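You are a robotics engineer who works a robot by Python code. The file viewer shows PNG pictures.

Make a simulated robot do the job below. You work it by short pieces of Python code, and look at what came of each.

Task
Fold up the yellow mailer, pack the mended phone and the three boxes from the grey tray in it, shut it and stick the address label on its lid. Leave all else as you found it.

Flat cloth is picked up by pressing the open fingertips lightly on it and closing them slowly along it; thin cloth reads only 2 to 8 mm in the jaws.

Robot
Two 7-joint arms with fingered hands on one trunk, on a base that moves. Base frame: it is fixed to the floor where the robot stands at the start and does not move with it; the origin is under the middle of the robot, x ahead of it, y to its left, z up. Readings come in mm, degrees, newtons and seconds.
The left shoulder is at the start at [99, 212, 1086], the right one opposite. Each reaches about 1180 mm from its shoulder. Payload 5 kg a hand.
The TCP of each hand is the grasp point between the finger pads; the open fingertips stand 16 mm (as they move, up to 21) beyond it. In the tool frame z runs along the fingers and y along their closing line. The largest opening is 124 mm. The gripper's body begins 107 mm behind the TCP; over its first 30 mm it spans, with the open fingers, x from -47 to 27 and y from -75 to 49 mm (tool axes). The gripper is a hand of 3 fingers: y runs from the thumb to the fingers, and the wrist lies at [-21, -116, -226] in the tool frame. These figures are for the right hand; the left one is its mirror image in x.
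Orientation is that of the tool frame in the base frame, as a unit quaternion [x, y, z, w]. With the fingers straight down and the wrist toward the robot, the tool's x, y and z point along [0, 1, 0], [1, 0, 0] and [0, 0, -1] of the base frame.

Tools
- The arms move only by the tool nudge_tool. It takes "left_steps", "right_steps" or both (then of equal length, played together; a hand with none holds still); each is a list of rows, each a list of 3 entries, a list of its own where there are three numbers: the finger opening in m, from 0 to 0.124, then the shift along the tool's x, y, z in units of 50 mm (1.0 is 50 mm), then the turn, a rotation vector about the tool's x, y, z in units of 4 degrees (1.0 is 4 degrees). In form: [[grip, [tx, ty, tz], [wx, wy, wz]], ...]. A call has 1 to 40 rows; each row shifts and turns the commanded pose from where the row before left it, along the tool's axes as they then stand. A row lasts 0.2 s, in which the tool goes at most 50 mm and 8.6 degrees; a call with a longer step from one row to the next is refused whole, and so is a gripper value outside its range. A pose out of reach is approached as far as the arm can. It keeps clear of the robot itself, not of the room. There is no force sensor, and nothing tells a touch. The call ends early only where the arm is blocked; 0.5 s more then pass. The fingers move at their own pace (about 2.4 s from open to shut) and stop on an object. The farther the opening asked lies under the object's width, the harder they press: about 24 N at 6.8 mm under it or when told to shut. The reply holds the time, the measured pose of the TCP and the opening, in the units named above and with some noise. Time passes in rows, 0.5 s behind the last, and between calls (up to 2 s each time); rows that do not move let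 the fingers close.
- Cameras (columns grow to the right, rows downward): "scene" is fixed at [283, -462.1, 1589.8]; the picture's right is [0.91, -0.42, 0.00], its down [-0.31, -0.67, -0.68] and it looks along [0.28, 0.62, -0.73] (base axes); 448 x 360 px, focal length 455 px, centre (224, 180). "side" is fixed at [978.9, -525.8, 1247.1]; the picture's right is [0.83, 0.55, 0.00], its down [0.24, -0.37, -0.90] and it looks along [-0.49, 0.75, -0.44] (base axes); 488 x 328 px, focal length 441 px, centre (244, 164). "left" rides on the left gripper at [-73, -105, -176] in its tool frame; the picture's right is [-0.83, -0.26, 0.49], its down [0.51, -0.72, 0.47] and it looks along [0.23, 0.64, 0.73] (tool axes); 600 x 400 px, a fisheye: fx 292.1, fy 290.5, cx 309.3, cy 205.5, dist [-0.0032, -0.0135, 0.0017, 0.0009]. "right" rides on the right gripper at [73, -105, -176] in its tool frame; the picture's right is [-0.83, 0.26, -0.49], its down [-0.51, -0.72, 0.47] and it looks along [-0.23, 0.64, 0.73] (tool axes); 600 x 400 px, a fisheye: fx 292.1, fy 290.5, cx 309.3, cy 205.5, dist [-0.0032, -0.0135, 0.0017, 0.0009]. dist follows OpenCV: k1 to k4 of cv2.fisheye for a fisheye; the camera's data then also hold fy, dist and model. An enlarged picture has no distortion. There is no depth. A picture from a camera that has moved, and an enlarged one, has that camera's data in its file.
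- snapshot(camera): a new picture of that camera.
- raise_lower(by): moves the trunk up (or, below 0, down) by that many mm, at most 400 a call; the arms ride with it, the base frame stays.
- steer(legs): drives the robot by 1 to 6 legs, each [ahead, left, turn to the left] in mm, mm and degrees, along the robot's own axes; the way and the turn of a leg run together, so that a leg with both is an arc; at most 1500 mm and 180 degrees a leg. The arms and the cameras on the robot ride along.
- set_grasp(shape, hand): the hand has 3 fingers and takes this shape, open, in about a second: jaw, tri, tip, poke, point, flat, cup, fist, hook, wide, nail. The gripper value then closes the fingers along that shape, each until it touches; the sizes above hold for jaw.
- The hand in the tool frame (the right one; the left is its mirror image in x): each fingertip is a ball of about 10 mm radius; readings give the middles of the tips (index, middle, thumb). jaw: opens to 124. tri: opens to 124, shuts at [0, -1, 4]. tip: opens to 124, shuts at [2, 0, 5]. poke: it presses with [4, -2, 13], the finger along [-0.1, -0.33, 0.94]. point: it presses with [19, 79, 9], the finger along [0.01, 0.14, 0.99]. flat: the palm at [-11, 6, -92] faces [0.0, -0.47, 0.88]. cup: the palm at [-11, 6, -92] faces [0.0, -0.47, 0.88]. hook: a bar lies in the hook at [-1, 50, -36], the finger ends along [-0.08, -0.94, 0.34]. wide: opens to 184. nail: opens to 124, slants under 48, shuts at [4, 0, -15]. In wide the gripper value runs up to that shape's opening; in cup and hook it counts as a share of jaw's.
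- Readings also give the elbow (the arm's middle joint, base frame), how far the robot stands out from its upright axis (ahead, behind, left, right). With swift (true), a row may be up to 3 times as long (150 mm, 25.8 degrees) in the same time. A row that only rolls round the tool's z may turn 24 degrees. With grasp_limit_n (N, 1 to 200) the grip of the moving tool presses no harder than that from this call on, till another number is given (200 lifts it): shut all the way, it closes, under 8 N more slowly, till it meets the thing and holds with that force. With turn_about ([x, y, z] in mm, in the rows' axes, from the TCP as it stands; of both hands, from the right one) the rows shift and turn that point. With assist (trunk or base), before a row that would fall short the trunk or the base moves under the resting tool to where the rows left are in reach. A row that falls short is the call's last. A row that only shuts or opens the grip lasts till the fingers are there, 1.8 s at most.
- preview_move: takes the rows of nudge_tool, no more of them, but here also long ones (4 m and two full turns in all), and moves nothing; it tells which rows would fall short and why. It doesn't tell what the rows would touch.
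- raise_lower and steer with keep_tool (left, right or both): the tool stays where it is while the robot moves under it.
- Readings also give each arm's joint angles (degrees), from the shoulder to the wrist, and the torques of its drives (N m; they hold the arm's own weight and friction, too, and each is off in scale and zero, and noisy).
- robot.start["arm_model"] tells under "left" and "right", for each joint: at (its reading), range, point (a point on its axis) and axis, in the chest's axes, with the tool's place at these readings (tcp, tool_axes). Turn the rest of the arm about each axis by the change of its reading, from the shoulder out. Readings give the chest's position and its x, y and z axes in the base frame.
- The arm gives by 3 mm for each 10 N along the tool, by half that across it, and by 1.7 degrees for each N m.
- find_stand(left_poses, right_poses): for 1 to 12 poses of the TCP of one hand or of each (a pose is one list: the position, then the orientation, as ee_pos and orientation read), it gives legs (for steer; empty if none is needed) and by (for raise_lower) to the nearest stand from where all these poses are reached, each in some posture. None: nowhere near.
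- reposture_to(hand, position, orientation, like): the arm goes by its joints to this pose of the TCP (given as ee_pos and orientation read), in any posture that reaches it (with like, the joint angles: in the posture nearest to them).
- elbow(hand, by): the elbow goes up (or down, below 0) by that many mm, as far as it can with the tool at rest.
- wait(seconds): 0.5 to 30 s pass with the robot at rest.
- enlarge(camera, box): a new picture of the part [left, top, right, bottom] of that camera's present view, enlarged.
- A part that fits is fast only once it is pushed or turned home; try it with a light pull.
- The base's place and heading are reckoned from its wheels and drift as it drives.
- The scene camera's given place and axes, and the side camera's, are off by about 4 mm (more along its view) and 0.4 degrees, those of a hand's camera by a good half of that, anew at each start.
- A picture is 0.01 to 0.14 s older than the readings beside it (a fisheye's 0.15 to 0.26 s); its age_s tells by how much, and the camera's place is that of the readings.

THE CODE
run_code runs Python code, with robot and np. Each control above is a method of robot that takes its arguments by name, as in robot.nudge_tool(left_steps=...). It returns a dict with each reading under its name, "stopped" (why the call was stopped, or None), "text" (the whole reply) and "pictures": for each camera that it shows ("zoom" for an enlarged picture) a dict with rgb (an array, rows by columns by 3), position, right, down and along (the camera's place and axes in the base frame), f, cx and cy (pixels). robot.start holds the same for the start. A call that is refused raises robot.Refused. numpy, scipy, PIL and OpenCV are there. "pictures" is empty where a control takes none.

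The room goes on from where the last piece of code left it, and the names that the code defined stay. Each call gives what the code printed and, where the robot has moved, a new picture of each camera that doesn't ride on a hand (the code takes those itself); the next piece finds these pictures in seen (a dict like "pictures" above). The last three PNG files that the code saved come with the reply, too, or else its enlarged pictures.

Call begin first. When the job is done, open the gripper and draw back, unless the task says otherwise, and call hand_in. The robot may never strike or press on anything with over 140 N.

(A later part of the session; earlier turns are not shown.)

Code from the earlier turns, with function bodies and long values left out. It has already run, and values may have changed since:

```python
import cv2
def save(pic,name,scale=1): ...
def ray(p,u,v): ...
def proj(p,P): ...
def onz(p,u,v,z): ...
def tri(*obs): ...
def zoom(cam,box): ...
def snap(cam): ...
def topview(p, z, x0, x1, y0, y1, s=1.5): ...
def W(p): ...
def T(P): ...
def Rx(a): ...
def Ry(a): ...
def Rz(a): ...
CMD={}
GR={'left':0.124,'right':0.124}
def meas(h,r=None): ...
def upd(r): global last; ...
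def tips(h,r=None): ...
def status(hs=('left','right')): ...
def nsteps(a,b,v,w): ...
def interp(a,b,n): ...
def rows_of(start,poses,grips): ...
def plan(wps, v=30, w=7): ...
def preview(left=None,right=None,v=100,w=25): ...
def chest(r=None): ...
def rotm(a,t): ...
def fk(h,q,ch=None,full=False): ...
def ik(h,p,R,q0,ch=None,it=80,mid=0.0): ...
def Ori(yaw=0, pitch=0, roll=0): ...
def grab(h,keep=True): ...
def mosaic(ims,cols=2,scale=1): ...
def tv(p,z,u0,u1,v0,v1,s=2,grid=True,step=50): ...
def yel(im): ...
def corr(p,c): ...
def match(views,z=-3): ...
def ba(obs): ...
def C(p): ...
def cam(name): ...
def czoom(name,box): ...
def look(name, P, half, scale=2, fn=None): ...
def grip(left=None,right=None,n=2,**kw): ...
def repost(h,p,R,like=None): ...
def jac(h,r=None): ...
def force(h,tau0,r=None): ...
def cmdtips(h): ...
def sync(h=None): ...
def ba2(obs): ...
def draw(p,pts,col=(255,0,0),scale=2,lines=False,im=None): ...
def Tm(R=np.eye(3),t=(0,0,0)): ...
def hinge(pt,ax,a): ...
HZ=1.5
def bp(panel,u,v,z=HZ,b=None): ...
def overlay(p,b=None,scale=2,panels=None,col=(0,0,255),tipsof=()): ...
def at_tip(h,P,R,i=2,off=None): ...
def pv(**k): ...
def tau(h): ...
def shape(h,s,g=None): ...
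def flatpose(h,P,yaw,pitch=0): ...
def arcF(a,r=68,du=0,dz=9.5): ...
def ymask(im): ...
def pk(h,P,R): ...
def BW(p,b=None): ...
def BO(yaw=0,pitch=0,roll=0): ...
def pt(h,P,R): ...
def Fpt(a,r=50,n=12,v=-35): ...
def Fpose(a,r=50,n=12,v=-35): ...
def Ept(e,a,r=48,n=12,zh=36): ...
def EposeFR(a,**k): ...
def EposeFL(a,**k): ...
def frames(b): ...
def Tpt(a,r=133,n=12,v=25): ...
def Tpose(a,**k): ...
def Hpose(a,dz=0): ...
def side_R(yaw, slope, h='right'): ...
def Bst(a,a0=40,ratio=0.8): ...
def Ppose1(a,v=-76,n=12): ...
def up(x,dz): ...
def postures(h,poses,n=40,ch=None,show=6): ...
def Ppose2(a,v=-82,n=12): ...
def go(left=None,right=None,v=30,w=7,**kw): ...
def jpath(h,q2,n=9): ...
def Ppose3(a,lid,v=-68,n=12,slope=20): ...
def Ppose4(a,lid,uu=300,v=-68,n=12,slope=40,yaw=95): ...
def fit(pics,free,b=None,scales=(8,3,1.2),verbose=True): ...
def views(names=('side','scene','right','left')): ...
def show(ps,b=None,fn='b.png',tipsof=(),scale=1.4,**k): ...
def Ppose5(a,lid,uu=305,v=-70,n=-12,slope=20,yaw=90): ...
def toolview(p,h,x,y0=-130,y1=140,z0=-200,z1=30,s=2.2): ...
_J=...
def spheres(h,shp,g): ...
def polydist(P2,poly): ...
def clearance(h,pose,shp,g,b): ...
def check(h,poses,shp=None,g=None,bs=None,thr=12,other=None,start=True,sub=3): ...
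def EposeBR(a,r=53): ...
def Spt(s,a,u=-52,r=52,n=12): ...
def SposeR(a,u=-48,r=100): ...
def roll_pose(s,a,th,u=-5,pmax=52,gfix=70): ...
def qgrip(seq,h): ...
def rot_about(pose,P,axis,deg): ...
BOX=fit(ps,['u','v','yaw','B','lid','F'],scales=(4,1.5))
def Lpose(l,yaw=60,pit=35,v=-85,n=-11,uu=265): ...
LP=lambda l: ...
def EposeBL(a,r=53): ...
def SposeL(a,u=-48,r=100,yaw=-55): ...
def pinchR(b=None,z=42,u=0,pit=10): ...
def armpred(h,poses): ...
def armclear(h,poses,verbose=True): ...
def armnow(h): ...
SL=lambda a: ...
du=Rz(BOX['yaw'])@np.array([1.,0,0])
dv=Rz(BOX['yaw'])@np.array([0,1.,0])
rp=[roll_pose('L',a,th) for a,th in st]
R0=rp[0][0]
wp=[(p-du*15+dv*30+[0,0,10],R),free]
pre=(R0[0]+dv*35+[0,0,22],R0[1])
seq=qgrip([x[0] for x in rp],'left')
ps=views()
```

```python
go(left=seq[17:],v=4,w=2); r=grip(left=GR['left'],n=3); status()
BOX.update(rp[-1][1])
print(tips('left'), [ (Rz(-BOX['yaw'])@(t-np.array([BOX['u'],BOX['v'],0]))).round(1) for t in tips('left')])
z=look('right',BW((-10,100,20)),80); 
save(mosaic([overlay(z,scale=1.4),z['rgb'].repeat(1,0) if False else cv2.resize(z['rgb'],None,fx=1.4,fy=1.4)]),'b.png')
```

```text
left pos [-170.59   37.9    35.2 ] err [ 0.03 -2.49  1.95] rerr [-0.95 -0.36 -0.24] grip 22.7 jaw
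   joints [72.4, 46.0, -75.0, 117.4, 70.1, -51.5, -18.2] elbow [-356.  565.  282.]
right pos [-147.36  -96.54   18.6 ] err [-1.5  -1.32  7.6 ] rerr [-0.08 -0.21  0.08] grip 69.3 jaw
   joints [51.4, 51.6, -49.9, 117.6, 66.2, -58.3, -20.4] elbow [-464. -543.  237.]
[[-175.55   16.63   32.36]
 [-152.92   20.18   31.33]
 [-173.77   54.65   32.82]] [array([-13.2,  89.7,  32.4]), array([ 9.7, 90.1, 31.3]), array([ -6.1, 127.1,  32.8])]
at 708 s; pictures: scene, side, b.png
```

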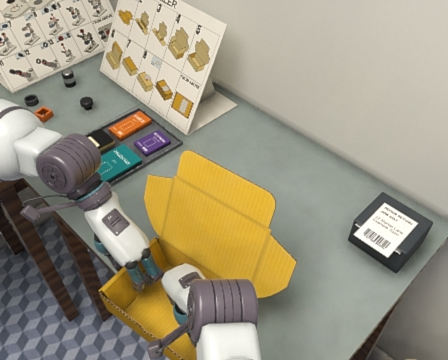

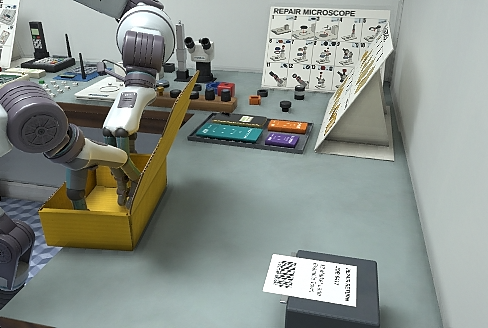

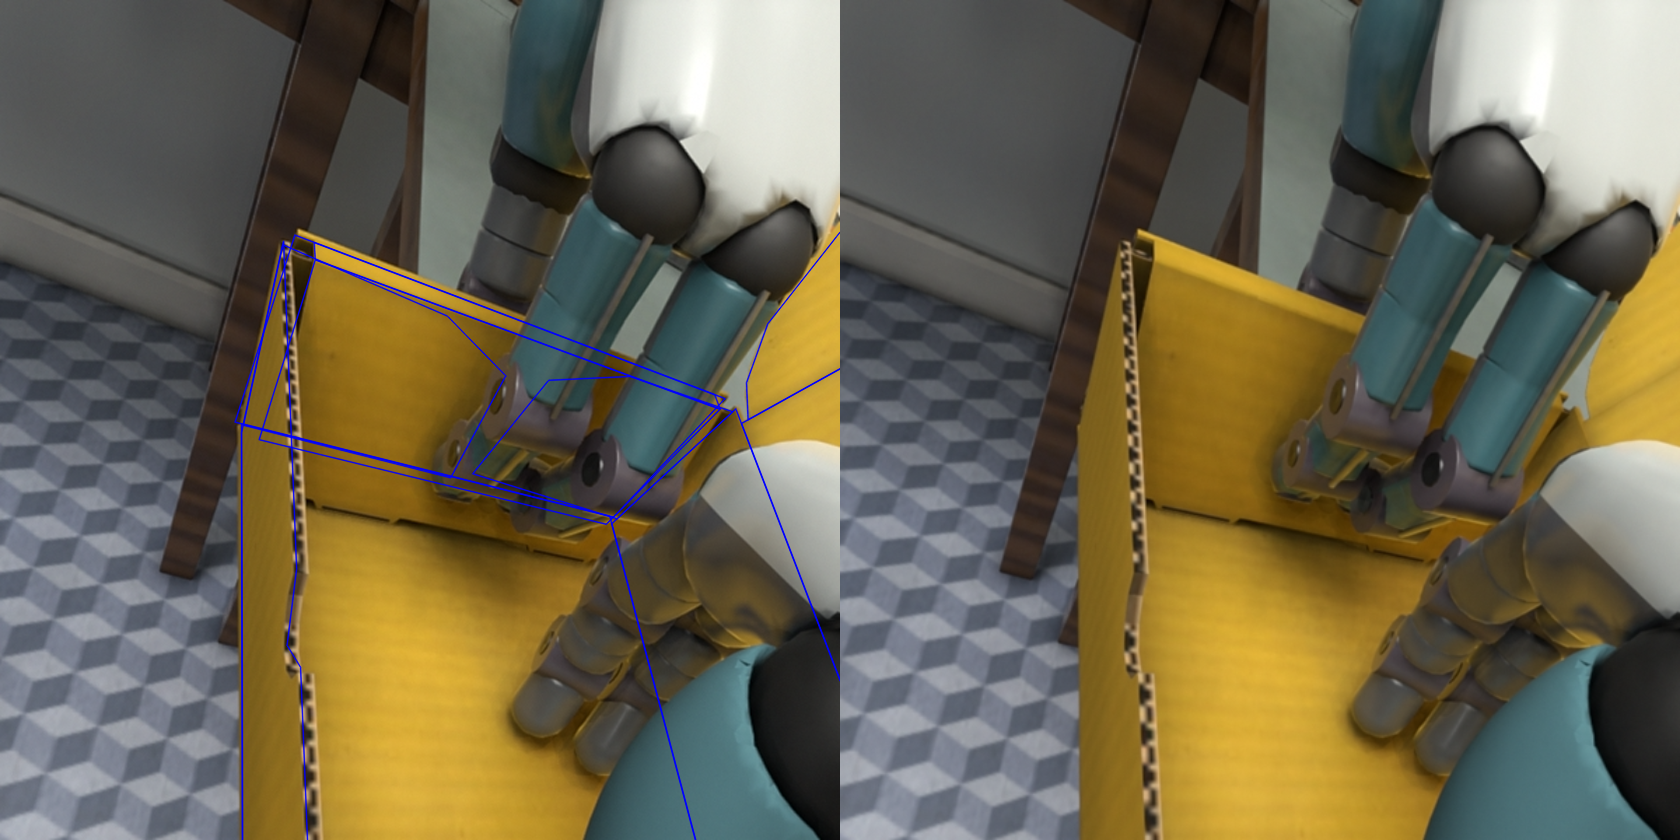

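```python
def rel(P): return (Rz(-BOX['yaw'])@(np.array(P)-np.array([BOX['u'],BOX['v'],0]))).round(1)
r=grip(left=0.0,n=3,grasp_limit_n=200); print('squeeze',r['left_grip_width'])
base0=CMD['left']
go(left=[up(base0,4.5)],v=1.5); r=grip(left=0.0,n=2); print('raised',r['left_grip_width'],[rel(t) for t in tips('left')])
base1=CMD['left']; TP=tips('left')[2]
for a in (3,6,9):
    go(left=[rot_about(base1,TP,-du,a)],v=2,w=1); r=grip(left=0.0,n=1); print(a,r['left_grip_width'],[rel(t) for t in tips('left')])
z1=look('right',BW((-10,100,20)),80)
for a in (4,0,-4,-9):
    go(left=[rot_about(base1,TP,-du,a)],v=2,w=1); r=grip(left=0.0,n=1); print(a,r['left_grip_width'],[rel(t) for t in tips('left')])
    if r['left_grip_width']<11: break
z2=look('right',BW((-10,100,20)),80)
save(mosaic([overlay(z1,scale=1.4,panels=['base']),overlay(z2,scale=1.4,panels=['base'])]),'b.png')
```

```text
squeeze 22.2
raised 22.3 [array([-13.1,  90.2,  32.8]), array([ 9.8, 90.5, 31.8]), array([ -6. , 127.5,  33.4])]
3 21.8 [array([-14.6,  89.1,  32.9]), array([10.2, 89.1, 33.6]), array([ -5.9, 126.1,  33.1])]
6 21.4 [array([-15.3,  94.7,  33.7]), array([10. , 92.9, 33.8]), array([ -6.2, 127.4,  30.4])]
9 16.7 [array([-14.8,  96.7,  35.1]), array([ 9.1, 96.8, 34.9]), array([ -6.7, 126.3,  32. ])]
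4 15.6 [array([-14.6,  97.6,  34.5]), array([ 8.7, 98.5, 34.3]), array([ -6.2, 126. ,  33.5])]
0 16.9 [array([-14.5,  98.6,  33.6]), array([ 8.7, 97.3, 32.1]), array([ -6.2, 126.2,  32.7])]
-4 17.1 [array([-13.1, 100.9,  31.9]), array([10.3, 99.6, 33.2]), array([ -5.7, 127.3,  34.5])]
-9 11.3 [array([-13.7, 102.4,  30.4]), array([ 11.6, 102.9,  30.6]), array([ -5.1, 126.7,  35.5])]
at 721 s; pictures: scene, side, b.png
```

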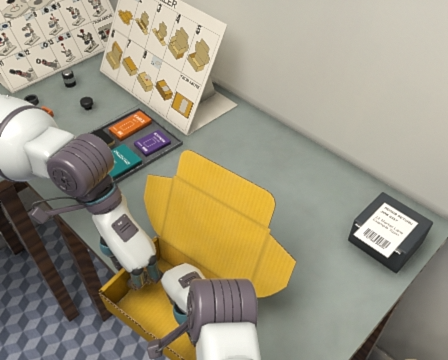

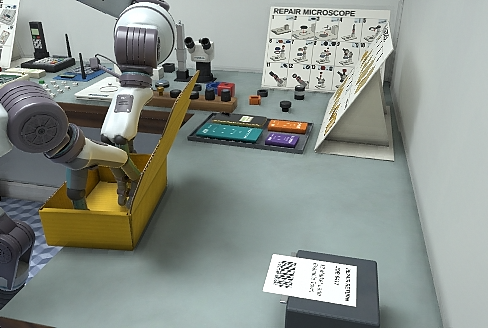

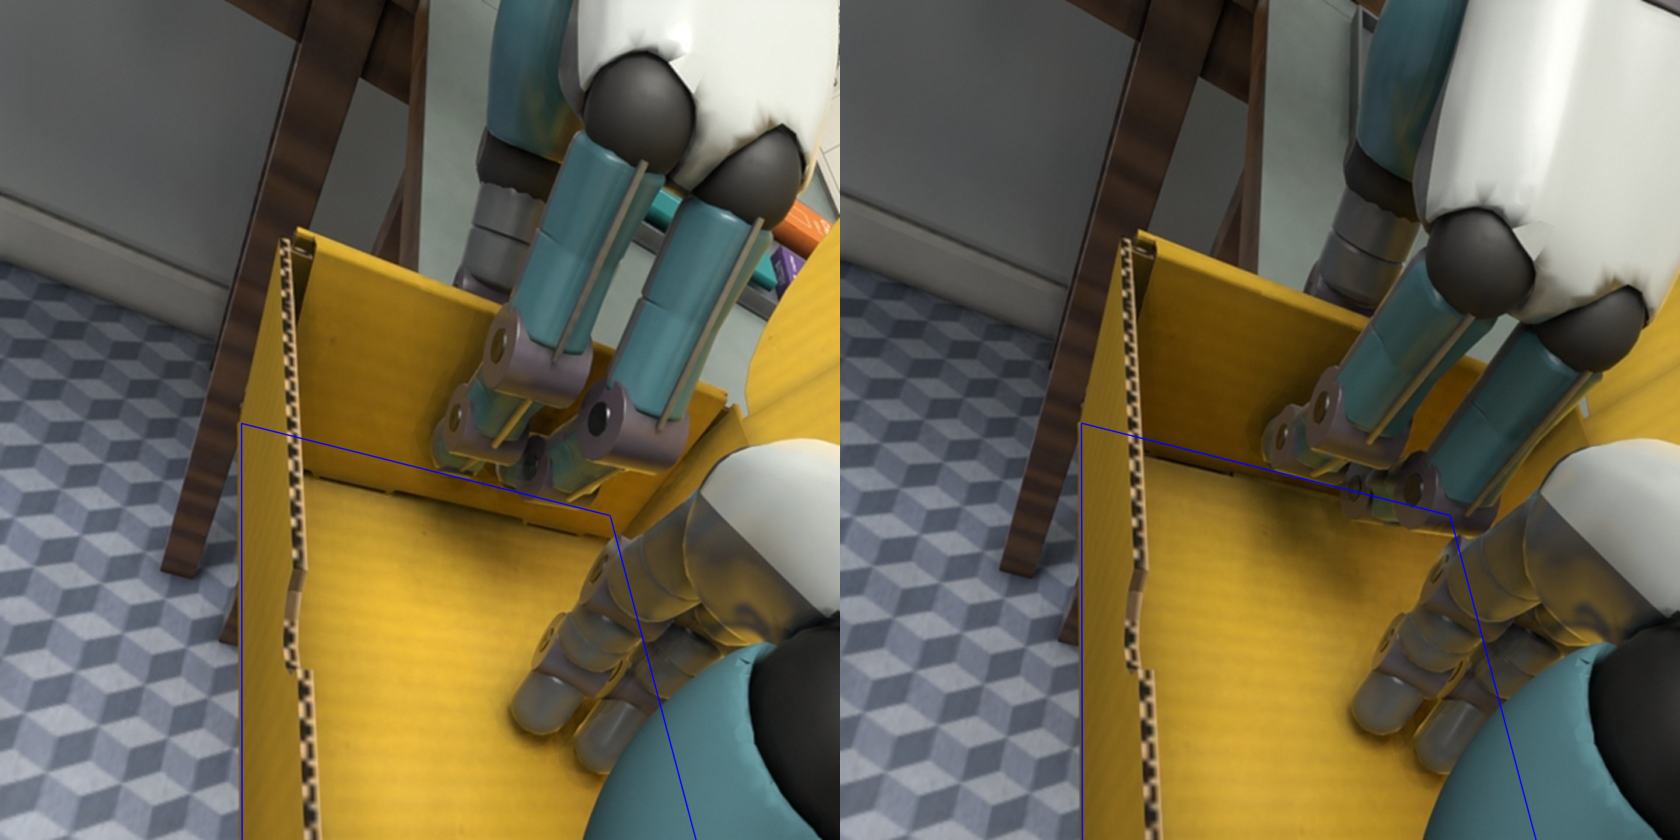

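```python
P=rot_about(base1,TP,-du,-9)
go(left=[up(P,-3.5)],v=1.5); r=grip(left=0.0,n=2); print(r['left_grip_width'],[rel(t) for t in tips('left')])
go(left=[up(rot_about(base1,TP,-du,-5),-3.5)],v=1.5,w=1); r=grip(left=0.0,n=1); print(r['left_grip_width'],[rel(t) for t in tips('left')])
r=grip(left=0.03,n=3); print(r['left_grip_width'])
z1=look('right',BW((-10,100,20)),80)
save(mosaic([overlay(z1,scale=1.4,panels=['base']),cv2.resize(z1['rgb'],None,fx=1.4,fy=1.4)]),'b.png')
```

```text
11.3 [array([-13.9, 100.3,  29.6]), array([ 11.2, 100.3,  30.1]), array([ -5.3, 124.6,  34.7])]
10.9 [array([-14.3, 101.2,  30.4]), array([ 10.8, 101.3,  30.8]), array([ -5.7, 125.8,  33.8])]
30.7
at 725 s; pictures: scene, side, b.png
```

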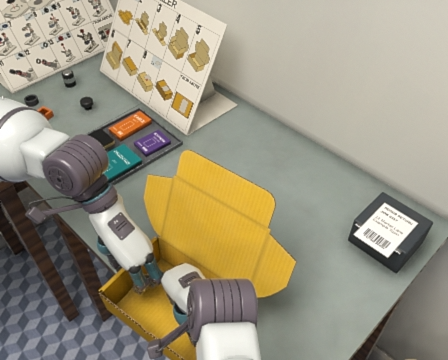

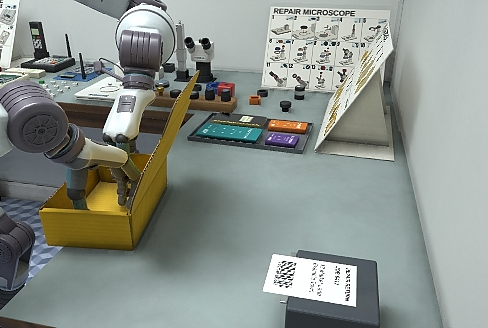

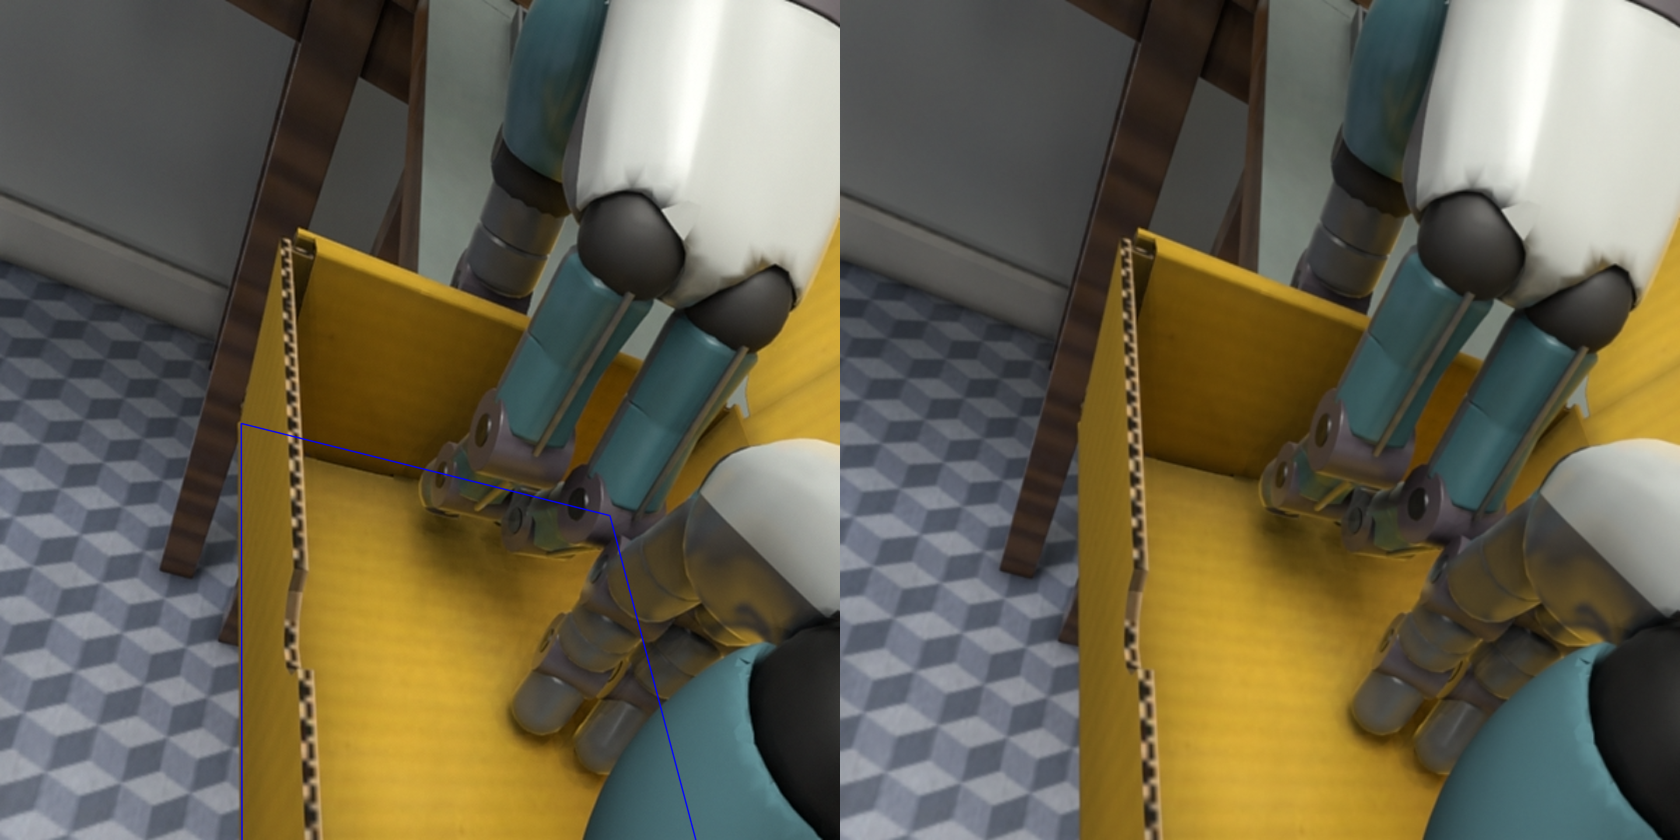

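```python
Pq=(BW((-3,112.5,40)),BO(-90,5))
go(left=[Pq],v=4,w=2)
r=grip(left=0.0,n=3,grasp_limit_n=18); print(r['left_grip_width'])
p,R=CMD['right']
wp=[(p-du*4+[0,0,25],R),(p-du*6+[0,0,130],R),(np.array([-160,-260,190.]),Ori(60,10))]
check('right',wp,thr=8)
if pv(right=wp): go(right=wp,v=20)
ps=views(); b=fit(ps,['lid','B','F','u','v','yaw']); show(ps,b)
```

```text
7.1
right clearances <8: {}
every row is in reach
{'lid': -19.1, 'B': 85.2, 'F': 85.7, 'u': -150.6, 'v': -67.9, 'yaw': 7.7} inliers 0.54
at 733 s; pictures: scene, side, b.png
```

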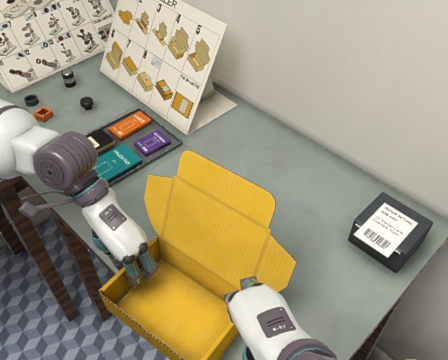

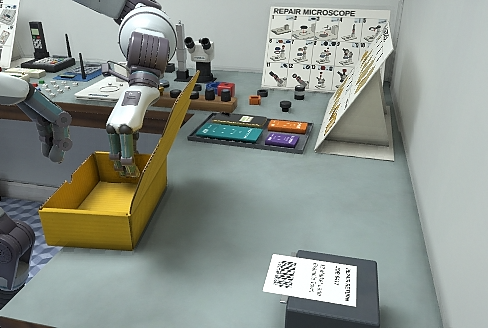

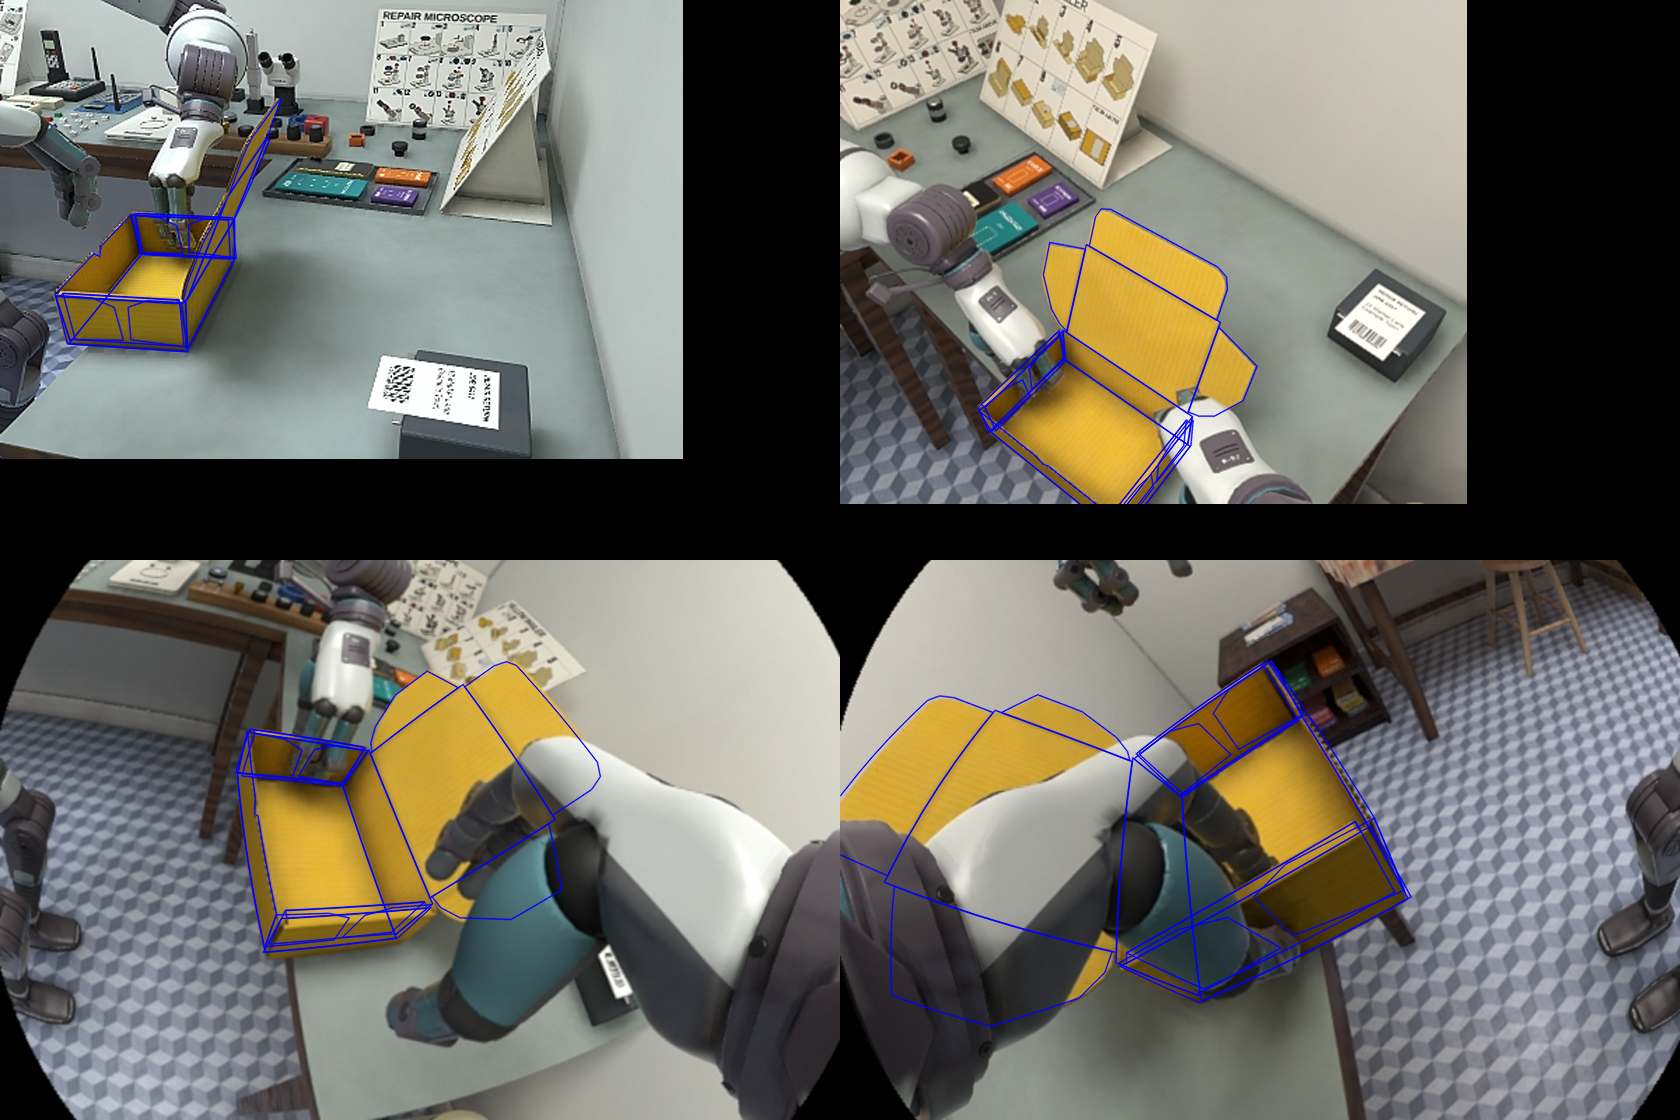

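```python
BOX.update(b); BOX0=dict(BOX)
def lidpinch(h,roll=30,uu=268,v=40,b=None):
    b=b or BOX; s=1 if h=='left' else -1; lam=90-(b['B']+b['lid'])
    R=Ori(b['yaw'],-lam)@Ry(s*roll)
    if (R[:,2]@Rz(b['yaw'])[:,1])*s>0: R=Ori(b['yaw'],-lam)@Ry(-s*roll)
    P=bp('lid',uu,s*v,HZ,b); return (P-R@np.array([0,0,4.]),R)
def Dpt(s,a,uu=235,r=46,n=11.5,b=None):
    sg=1 if s=='L' else -1; return bp('d'+s,uu,sg*(105+r),HZ-n,{**(b or BOX),'d'+s:a})
for (u_,v_) in [(-70,10),(-30,20)]:
  for lid in (-19,0):
    BOX.update(u=u_,v=v_,yaw=0,lid=lid)
    for roll in (0,30,55):
        P=lidpinch('right',roll); print(u_,lid,roll,P[0].round(),P[1][:,2].round(2)); postures('right',[P],n=8,show=1)
BOX.update(BOX0)
```

```text
-70 -19 0 [ 62. -30. 188.] [-0.4   0.   -0.91]
margin 43 [ 117.   31. -104.   90.   82.  -71.   61.] [ 117.   31. -104.   90.   82.  -71.   61.] elbow [-212. -400.  531.] [-212. -400.  531.]
-70 -19 30 [ 61. -32. 188.] [-0.35  0.5  -0.79]
margin 49 [ 99.  43. -83.  95.  82. -60.  66.] [ 99.  43. -83.  95.  82. -60.  66.] elbow [-275. -484.  420.] [-275. -484.  420.]
-70 -19 55 [ 61. -33. 187.] [-0.23  0.82 -0.52]
margin 47 [ 68.  42. -47.  97.  78. -57.  65.] [ 68.  42. -47.  97.  78. -57.  65.] elbow [-356. -483.  260.] [-356. -483.  260.]
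-70 0 0 [ 21. -30. 199.] [-0.08  0.   -1.  ]
margin 33 [104.  39. -88. 111.  51. -80.  74.] [104.  39. -88. 111.  51. -80.  74.] elbow [-251. -458.  444.] [-251. -458.  444.]
-70 0 30 [ 21. -32. 198.] [-0.07  0.5  -0.86]
margin 31 [  97.   51.  -85.  113. -123.   50.  -99.] [  97.   51.  -85.  113. -123.   50.  -99.] elbow [-322. -533.  420.] [-322. -533.  420.]
-70 0 55 [ 20. -33. 197.] [-0.05  0.82 -0.57]
margin 34 [  91.   57.  -86.  110. -118.   22.  -95.] [  91.   57.  -86.  110. -118.   22.  -95.] elbow [-367. -563.  398.] [-367. -563.  398.]
-30 -19 0 [102. -20. 188.] [-0.4   0.   -0.91]
margin 44 [ 116.   27. -103.   82.  -97.   71. -123.] [ 116.   27. -103.   82.  -97.   71. -123.] elbow [-198. -371.  523.] [-198. -371.  523.]
-30 -19 30 [101. -22. 188.] [-0.35  0.5  -0.79]
margin 57 [104.  39. -88.  87.  88. -57.  62.] [104.  39. -88.  87.  88. -57.  62.] elbow [-250. -457.  443.] [-250. -457.  443.]
-30 -19 55 [101. -23. 187.] [-0.23  0.82 -0.52]
margin 54 [ 78.  42. -59.  90.  85. -51.  64.] [ 78.  42. -59.  90.  85. -51.  64.] elbow [-318. -479.  306.] [-318. -479.  306.]
-30 0 0 [ 61. -20. 199.] [-0.08  0.   -1.  ]
margin 40 [ 113.   36.  -99.  104. -123.   71. -104.] [ 113.   36.  -99.  104. -123.   71. -104.] elbow [-230. -434.  503.] [-230. -434.  503.]
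-30 0 30 [ 61. -22. 198.] [-0.07  0.5  -0.86]
margin 38 [100.  47. -87. 106.  60. -48.  79.] [100.  47. -87. 106.  60. -48.  79.] elbow [-297. -511.  430.] [-297. -511.  430.]
-30 0 55 [ 60. -23. 197.] [-0.05  0.82 -0.57]
margin 40 [ 101.   53.  -98.  104. -114.   16.  -95.] [ 101.   53.  -98.  104. -114.   16.  -95.] elbow [-328. -541.  436.] [-328. -541.  436.]
at 733 s; pictures: none, as the robot has not moved
```

```python
rl=Rz(-BOX['yaw'])@(CMD['left'][0]-np.array([BOX['u'],BOX['v'],0])); print(rl)
tb={**BOX,'u':-55,'v':10,'yaw':0}
tgt=(BW(rl,tb),Rz(tb['yaw']-BOX['yaw'])@CMD['left'][1])
wp=[up(CMD['left'],2),up(tgt,2),tgt]
armclear('left',wp)
if pv(left=wp):
    go(left=wp,v=10,w=2)
    BOX.update(tb)
    grip(left=0.04,n=3,grasp_limit_n=200)
    wp=[up(tgt,70),(np.array([-70,230,200.]),Ori(-70,5))]
    check('left',wp,thr=10); go(left=wp,v=20)
    ps=views(); b=fit(ps,['lid','B','F','u','v','yaw']); show(ps,b)
```

```text
[ -3.33 109.92  40.  ]
left arm clearance (158, 'block', 0, 0) joint margin 26 end q [ 76.  47. -70.  99.  96. -56. -52.] elbow [-350.  565.  302.]
every row is in reach
left clearances <10: {}
{'lid': -21.2, 'B': 87.1, 'F': 83.4, 'u': -59.9, 'v': 7.0, 'yaw': -1.4} inliers 0.59
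at 742 s; pictures: scene, side, b.png
```

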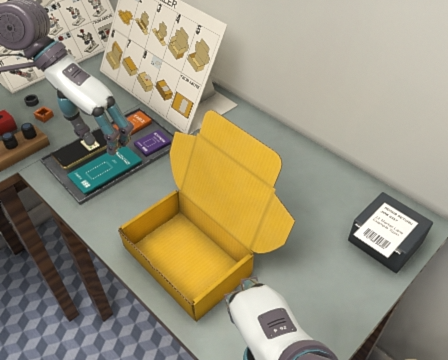

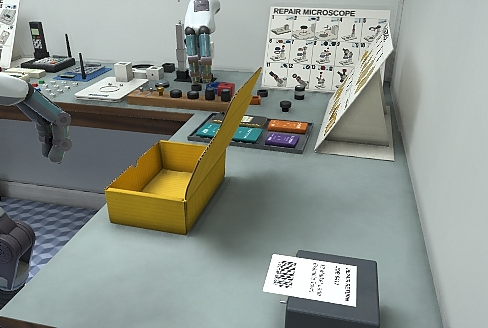

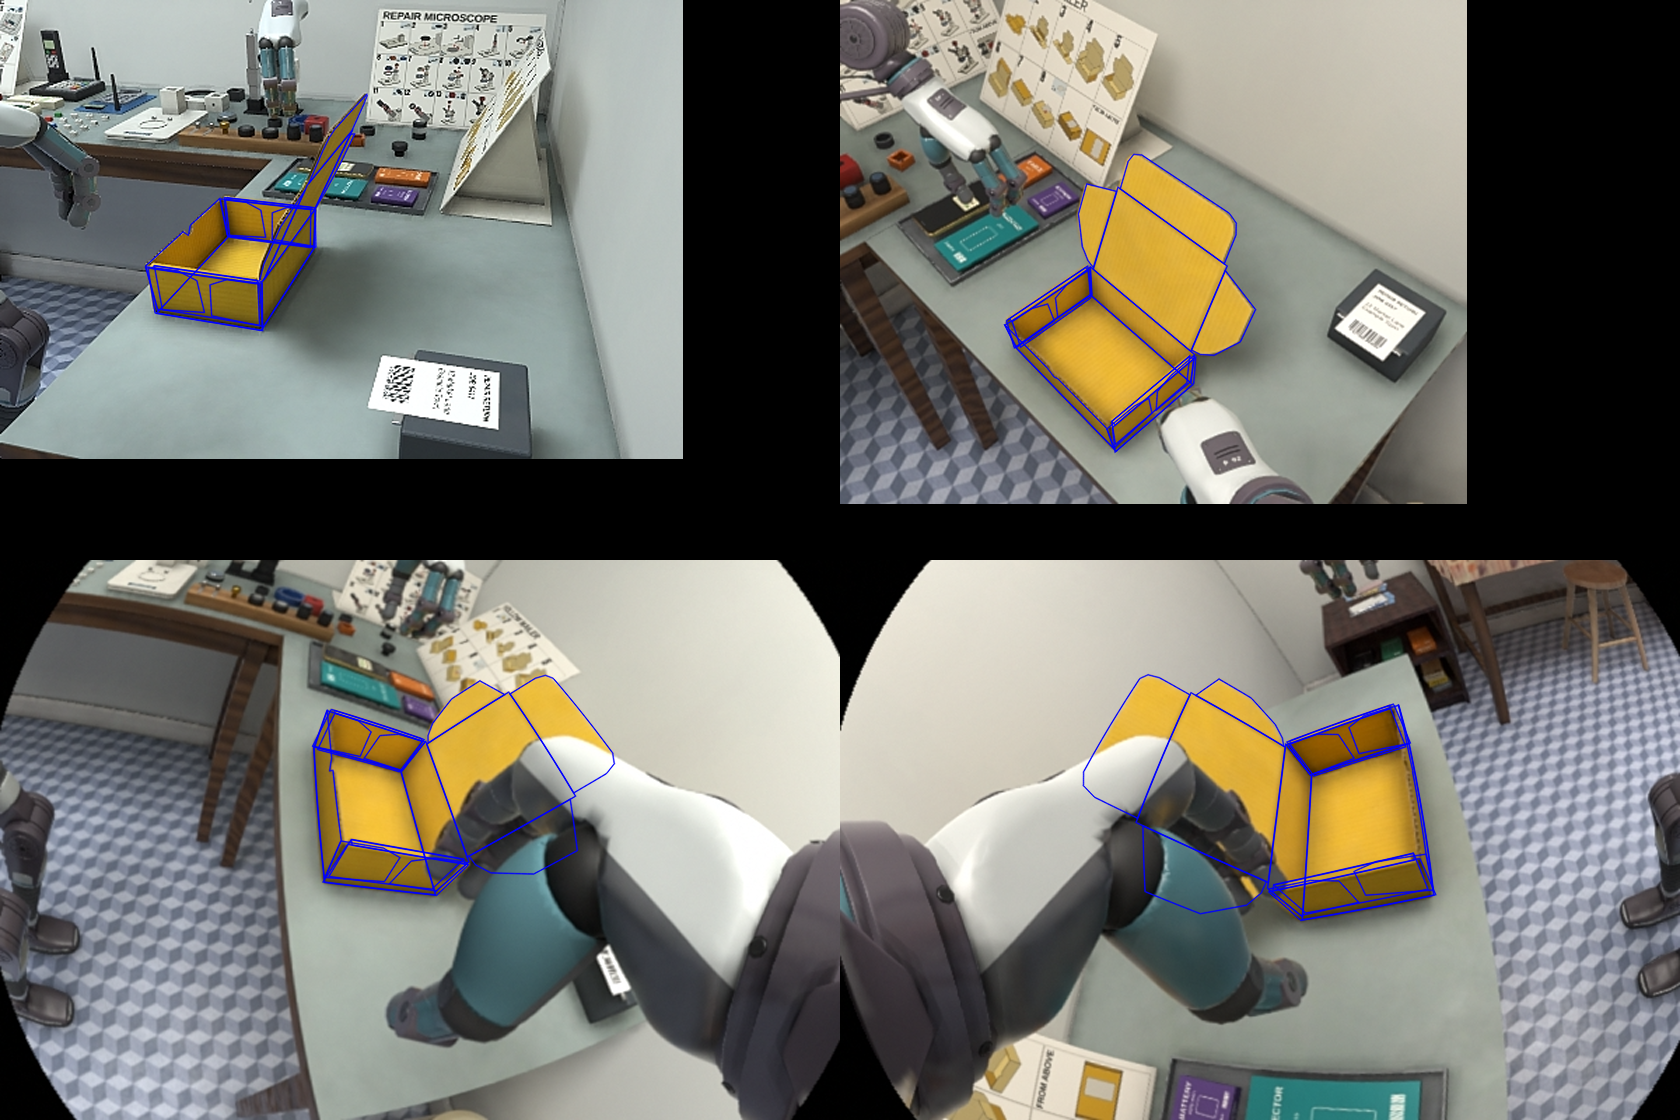

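```python
BOX.update(b)
V1=(np.array([-20,500,170.]),Ori(-10,-15))
V2=(np.array([90,470,150.]),Ori(-35,-12))
check('left',[V1,V2],thr=40); armclear('left',[V1,V2])
if pv(left=[V1,V2]):
    go(left=[V1],v=25,w=5); robot.wait(seconds=0.5); pa=cam('left'); za=look('left',(-20,390,15),120)
    armnow('left')
    save(mosaic([cv2.resize(pa['rgb'],None,fx=1.4,fy=1.4),cv2.resize(za['rgb'],None,fx=1.4,fy=1.4)]),'b.png')
```

```text
left clearances <40: {}
left arm clearance (217, 'card3', 1, 1) joint margin 31 end q [ 88.  59. -66.  80.  85. -66. -18.] elbow [-382.  633.  403.]
every row is in reach
left arm now (286, 'block', 0.62) [ 84.  73. -66. 100.  76. -66.  16.] elbow [-480.  688.  438.] wrist [-67. 530. 416.]
at 746 s; pictures: scene, side, b.png
```

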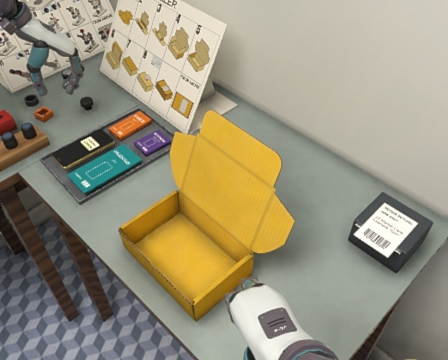

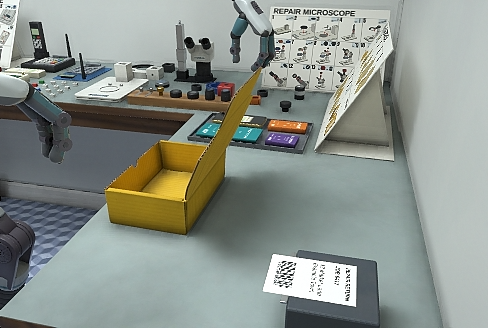

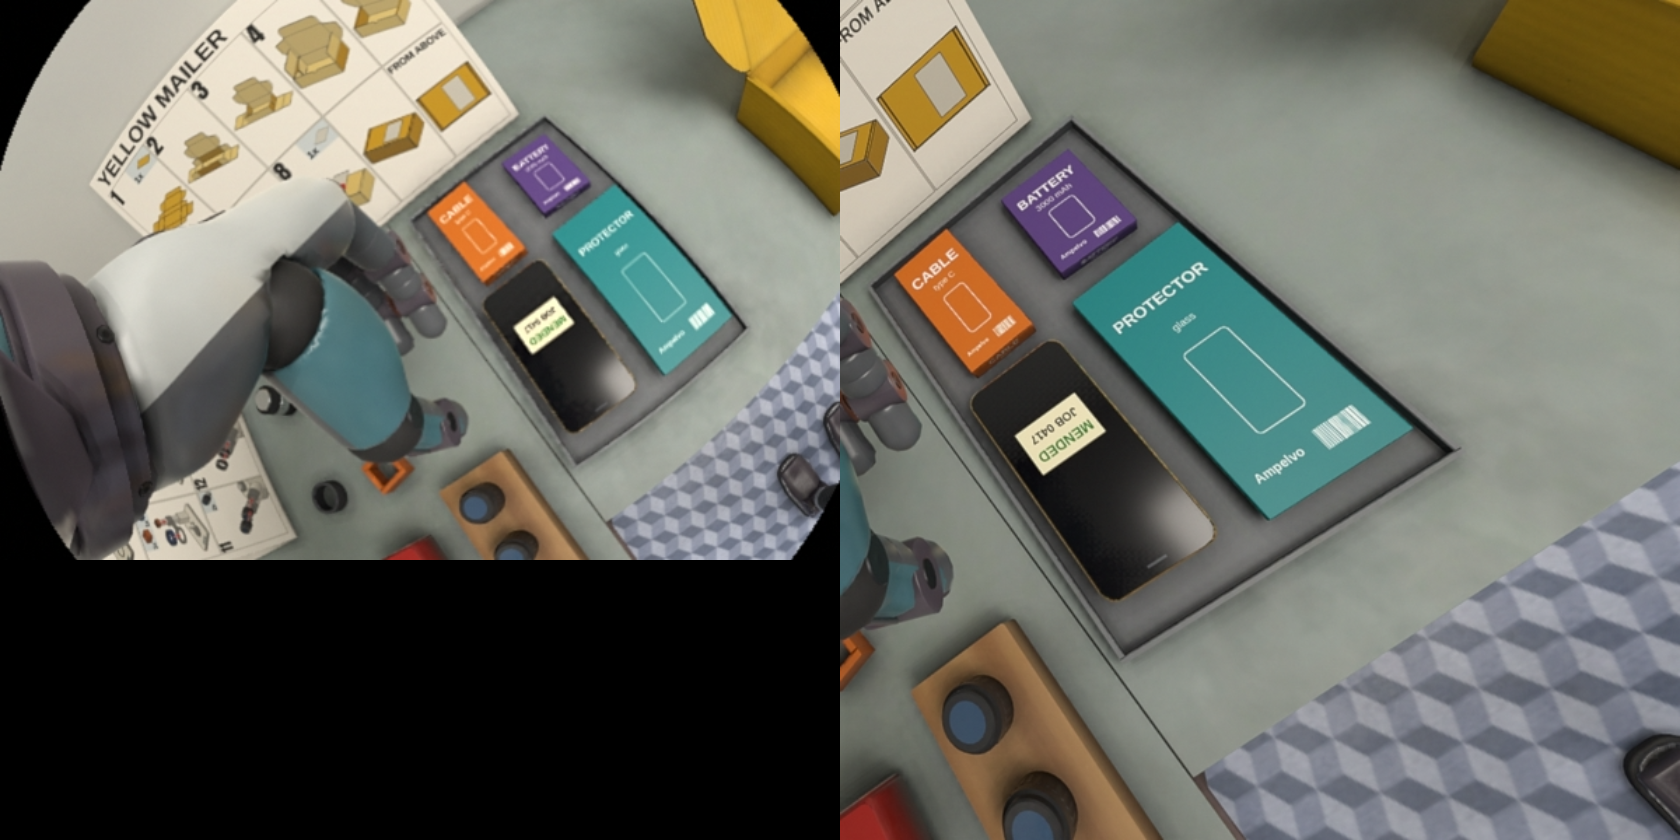

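```python
zs=look('scene',(30,390,15),150); zd=look('side',(30,390,15),110)
V2=(np.array([-60,400,110.]),Ori(15,0))
check('left',[V2],thr=40); armclear('left',[V2])
if pv(left=[V2]):
    go(left=[V2],v=25,w=5); robot.wait(seconds=0.5); pb=cam('left'); zb=look('left',(10,380,15),130)
save(zs,'zs.png',1.5); save(zd,'zd.png',1.5); save(zb,'zb.png',1.5)
print(za['rgb'].shape,zs['rgb'].shape,zd['rgb'].shape,zb['rgb'].shape)
```

```text
left clearances <40: {}
left arm clearance (228, 'block', 0.62, 0) joint margin 23 end q [ 75.  73. -70. 121.  37. -67.  73.] elbow [-497.  688.  412.]
every row is in reach
(600, 600, 3) (360, 448, 3) (328, 488, 3) (600, 600, 3)
at 748 s; pictures: scene, side, zs.png, zd.png, zb.png
```

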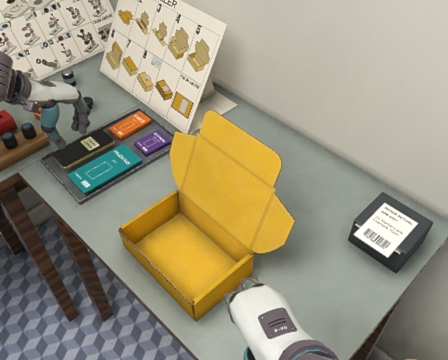

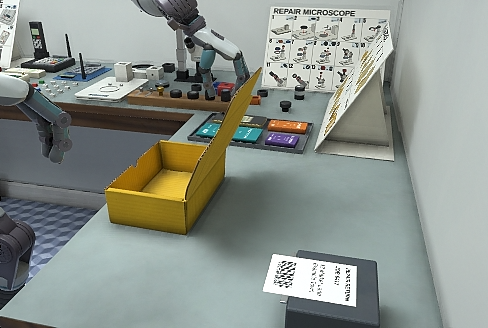

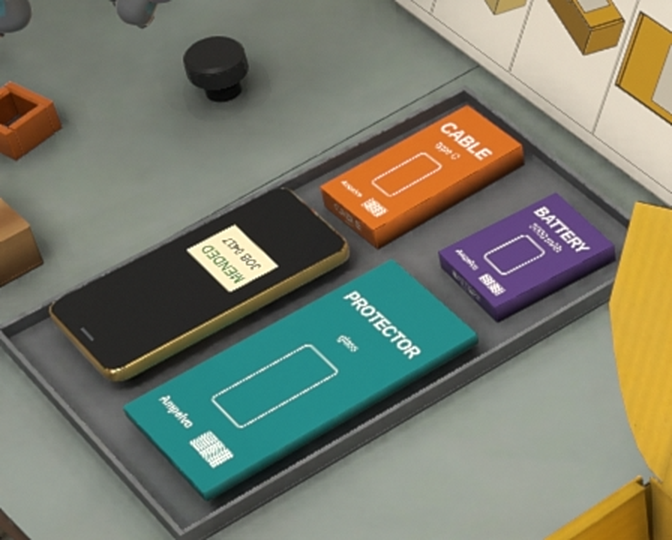

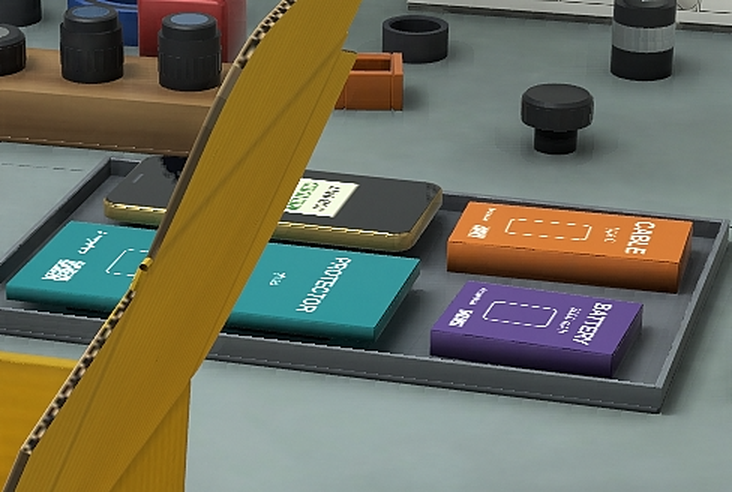

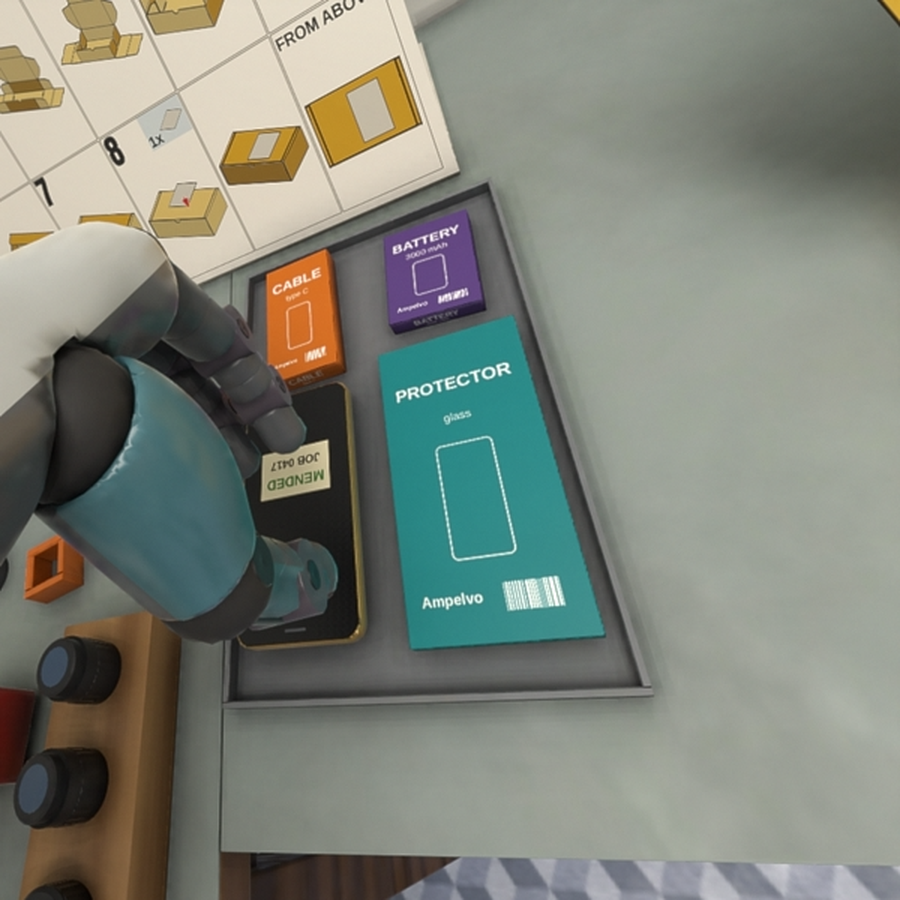

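```python
A=lambda x,y:(za,(x-840)/1.4,y/1.4); Bq=lambda x,y:(zb,x/1.5,y/1.5); S_=lambda x,y:(zs,x/1.5,y/1.5); D_=lambda x,y:(zd,x/1.5,y/1.5)
obs={'prot':[[A(1073,300),Bq(379,354),S_(395,259),D_(420,259)],[A(1177,223),Bq(513,317),S_(478,339),D_(375,325)],[A(1413,428),Bq(605,635),S_(207,494),D_(6,285)],[A(1269,519),Bq(411,648),S_(124,408),D_(70,221)]],
'batt':[[A(1002,200),Bq(384,235),S_(557,194),D_(643,303)],[A(1068,149),Bq(467,211),S_(615,248),D_(612,356)],[A(1137,223),Bq(486,300),S_(498,307),D_(431,331)],[A(1064,274),Bq(391,322),S_(439,252),D_(466,281)]],
'cable':[[A(895,269),Bq(266,268),S_(470,101),D_(692,221)],[A(947,229),Bq(328,249),S_(523,145),D_(679,263)],[A(1035,327),Bq(345,365),S_(377,228),D_(447,240)],[A(975,370),S_(321,183),D_(468,202)]],
'tray':[[A(870,286),Bq(247,262),S_(466,90),D_(730,221)],[A(1072,119),Bq(490,182),D_(660,390)],[A(1461,449),Bq(653,689)],[A(1122,661),Bq(223,703),D_(108,157)]],
'plab':[[A(1015,435),S_(233,224)],[A(1075,392),S_(279,266),Bq(328,440)],[A(1106,432),S_(233,293),Bq(330,487)],[A(1045,476),S_(187,251),Bq(261,501)]]}
IT={}
for k,v in obs.items():
    Ps=[]
    for o in v:
        X,e=tri(*o);Ps.append(T(X));print(k,T(X).round(1),e)
    Ps=np.array(Ps);c=Ps.mean(0);d=(Ps[0]+Ps[1]-Ps[2]-Ps[3])/2;w=(Ps[0]+Ps[3]-Ps[1]-Ps[2])/2
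    IT[k]=dict(c=c,L=np.linalg.norm(d),Wd=np.linalg.norm(w),yaw=np.degrees(np.arctan2(d[1],d[0])));print('  ->',c.round(1),{a:round(float(x),1) for a,x in IT[k].items() if a!='c'})
save(mosaic([tv(za,13,-140,200,270,510,s=3),tv(zb,13,-140,200,270,510,s=3)]),'b.png')
print(_J)
```

```text
prot [ 56.2 373.1  19. ] [1.2, 0.7, 0.4, 0.7]
prot [ 51.5 295.5  17.9] [1.6, 0.8, 2.0, 1.7]
prot [-110.6  302.7   17.9] [1.1, 0.5, 0.5, 1.0]
prot [-106.9  381.9   17.7] [1.4, 1.2, 0.7, 1.1]
  -> [-27.5 338.3  18.1] {'L': 162.8, 'Wd': 78.5, 'yaw': -2.8}
batt [155.6 356.7  15. ] [1.3, 1.9, 1.0, 0.2]
batt [149.9 300.4  13.6] [1.6, 1.2, 0.7, 0.5]
batt [ 73.2 307.8  13.5] [2.2, 2.5, 1.4, 0.6]
batt [ 78.3 363.8  15.1] [1.6, 2.1, 0.5, 0.7]
  -> [114.2 332.2  14.3] {'L': 77.4, 'Wd': 56.4, 'yaw': -5.4}
cable [167.6 448.7  20.9] [0.9, 1.7, 1.2, 2.6]
cable [166.3 399.7  17.3] [1.3, 1.8, 0.7, 0.3]
cable [ 62.  400.3  16.6] [2.7, 4.5, 3.0, 1.3]
cable [ 63.4 451.3  18.9] [0.4, 1.7, 1.6]
  -> [114.8 425.   18.4] {'L': 104.3, 'Wd': 50.1, 'yaw': -0.9}
tray [181.8 469.7  14.1] [4.7, 8.8, 4.0, 2.0]
tray [171.7 280.7   9.4] [0.6, 1.0, 0.6]
tray [-129.4  292.5    5.7] [0.3, 0.3]
tray [-120.8  488.3   10.3] [1.1, 1.3, 1.8]
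  -> [ 25.8 382.8   9.9] {'L': 302.2, 'Wd': 192.7, 'yaw': -2.9}
plab [ 10.  457.3  21.2] [1.0, 1.0]
plab [  8.4 411.8  19.6] [0.6, 0.7, 0.8]
plab [-20.6 413.9  17.6] [0.6, 0.2, 0.8]
plab [-19.5 458.2  19.2] [0.5, 0.8, 1.2]
  -> [ -5.4 435.3  19.4] {'L': 29.3, 'Wd': 44.9, 'yaw': -2.9}
{124: {'m': [(42, -101), (79, -53), (80, -16), (70, 4)], 'i': [(32, -98), (56, -50), (66, -22), (70, 4)], 't': [(-36, -112), (-50, -67), (-64, -27), (-72, 2)]}, 60: {'m': [(42, -101), (68, -46), (56, -11), (40, 5)], 'i': [(32, -98), (48, -47), (46, -20), (39, 5)], 't': [(-36, -112), (-50, -67), (-48, -25), (-41, 4)]}, 0: {'m': [(42, -101), (47, -40), (27, -9), (10, 5)], 'i': [(32, -98), (34, -46), (22, -18), (10, 5)], 't': [(-33, -112), (-36, -65), (-20, -26), (-11, 3)]}}
at 748 s; pictures: b.png
```

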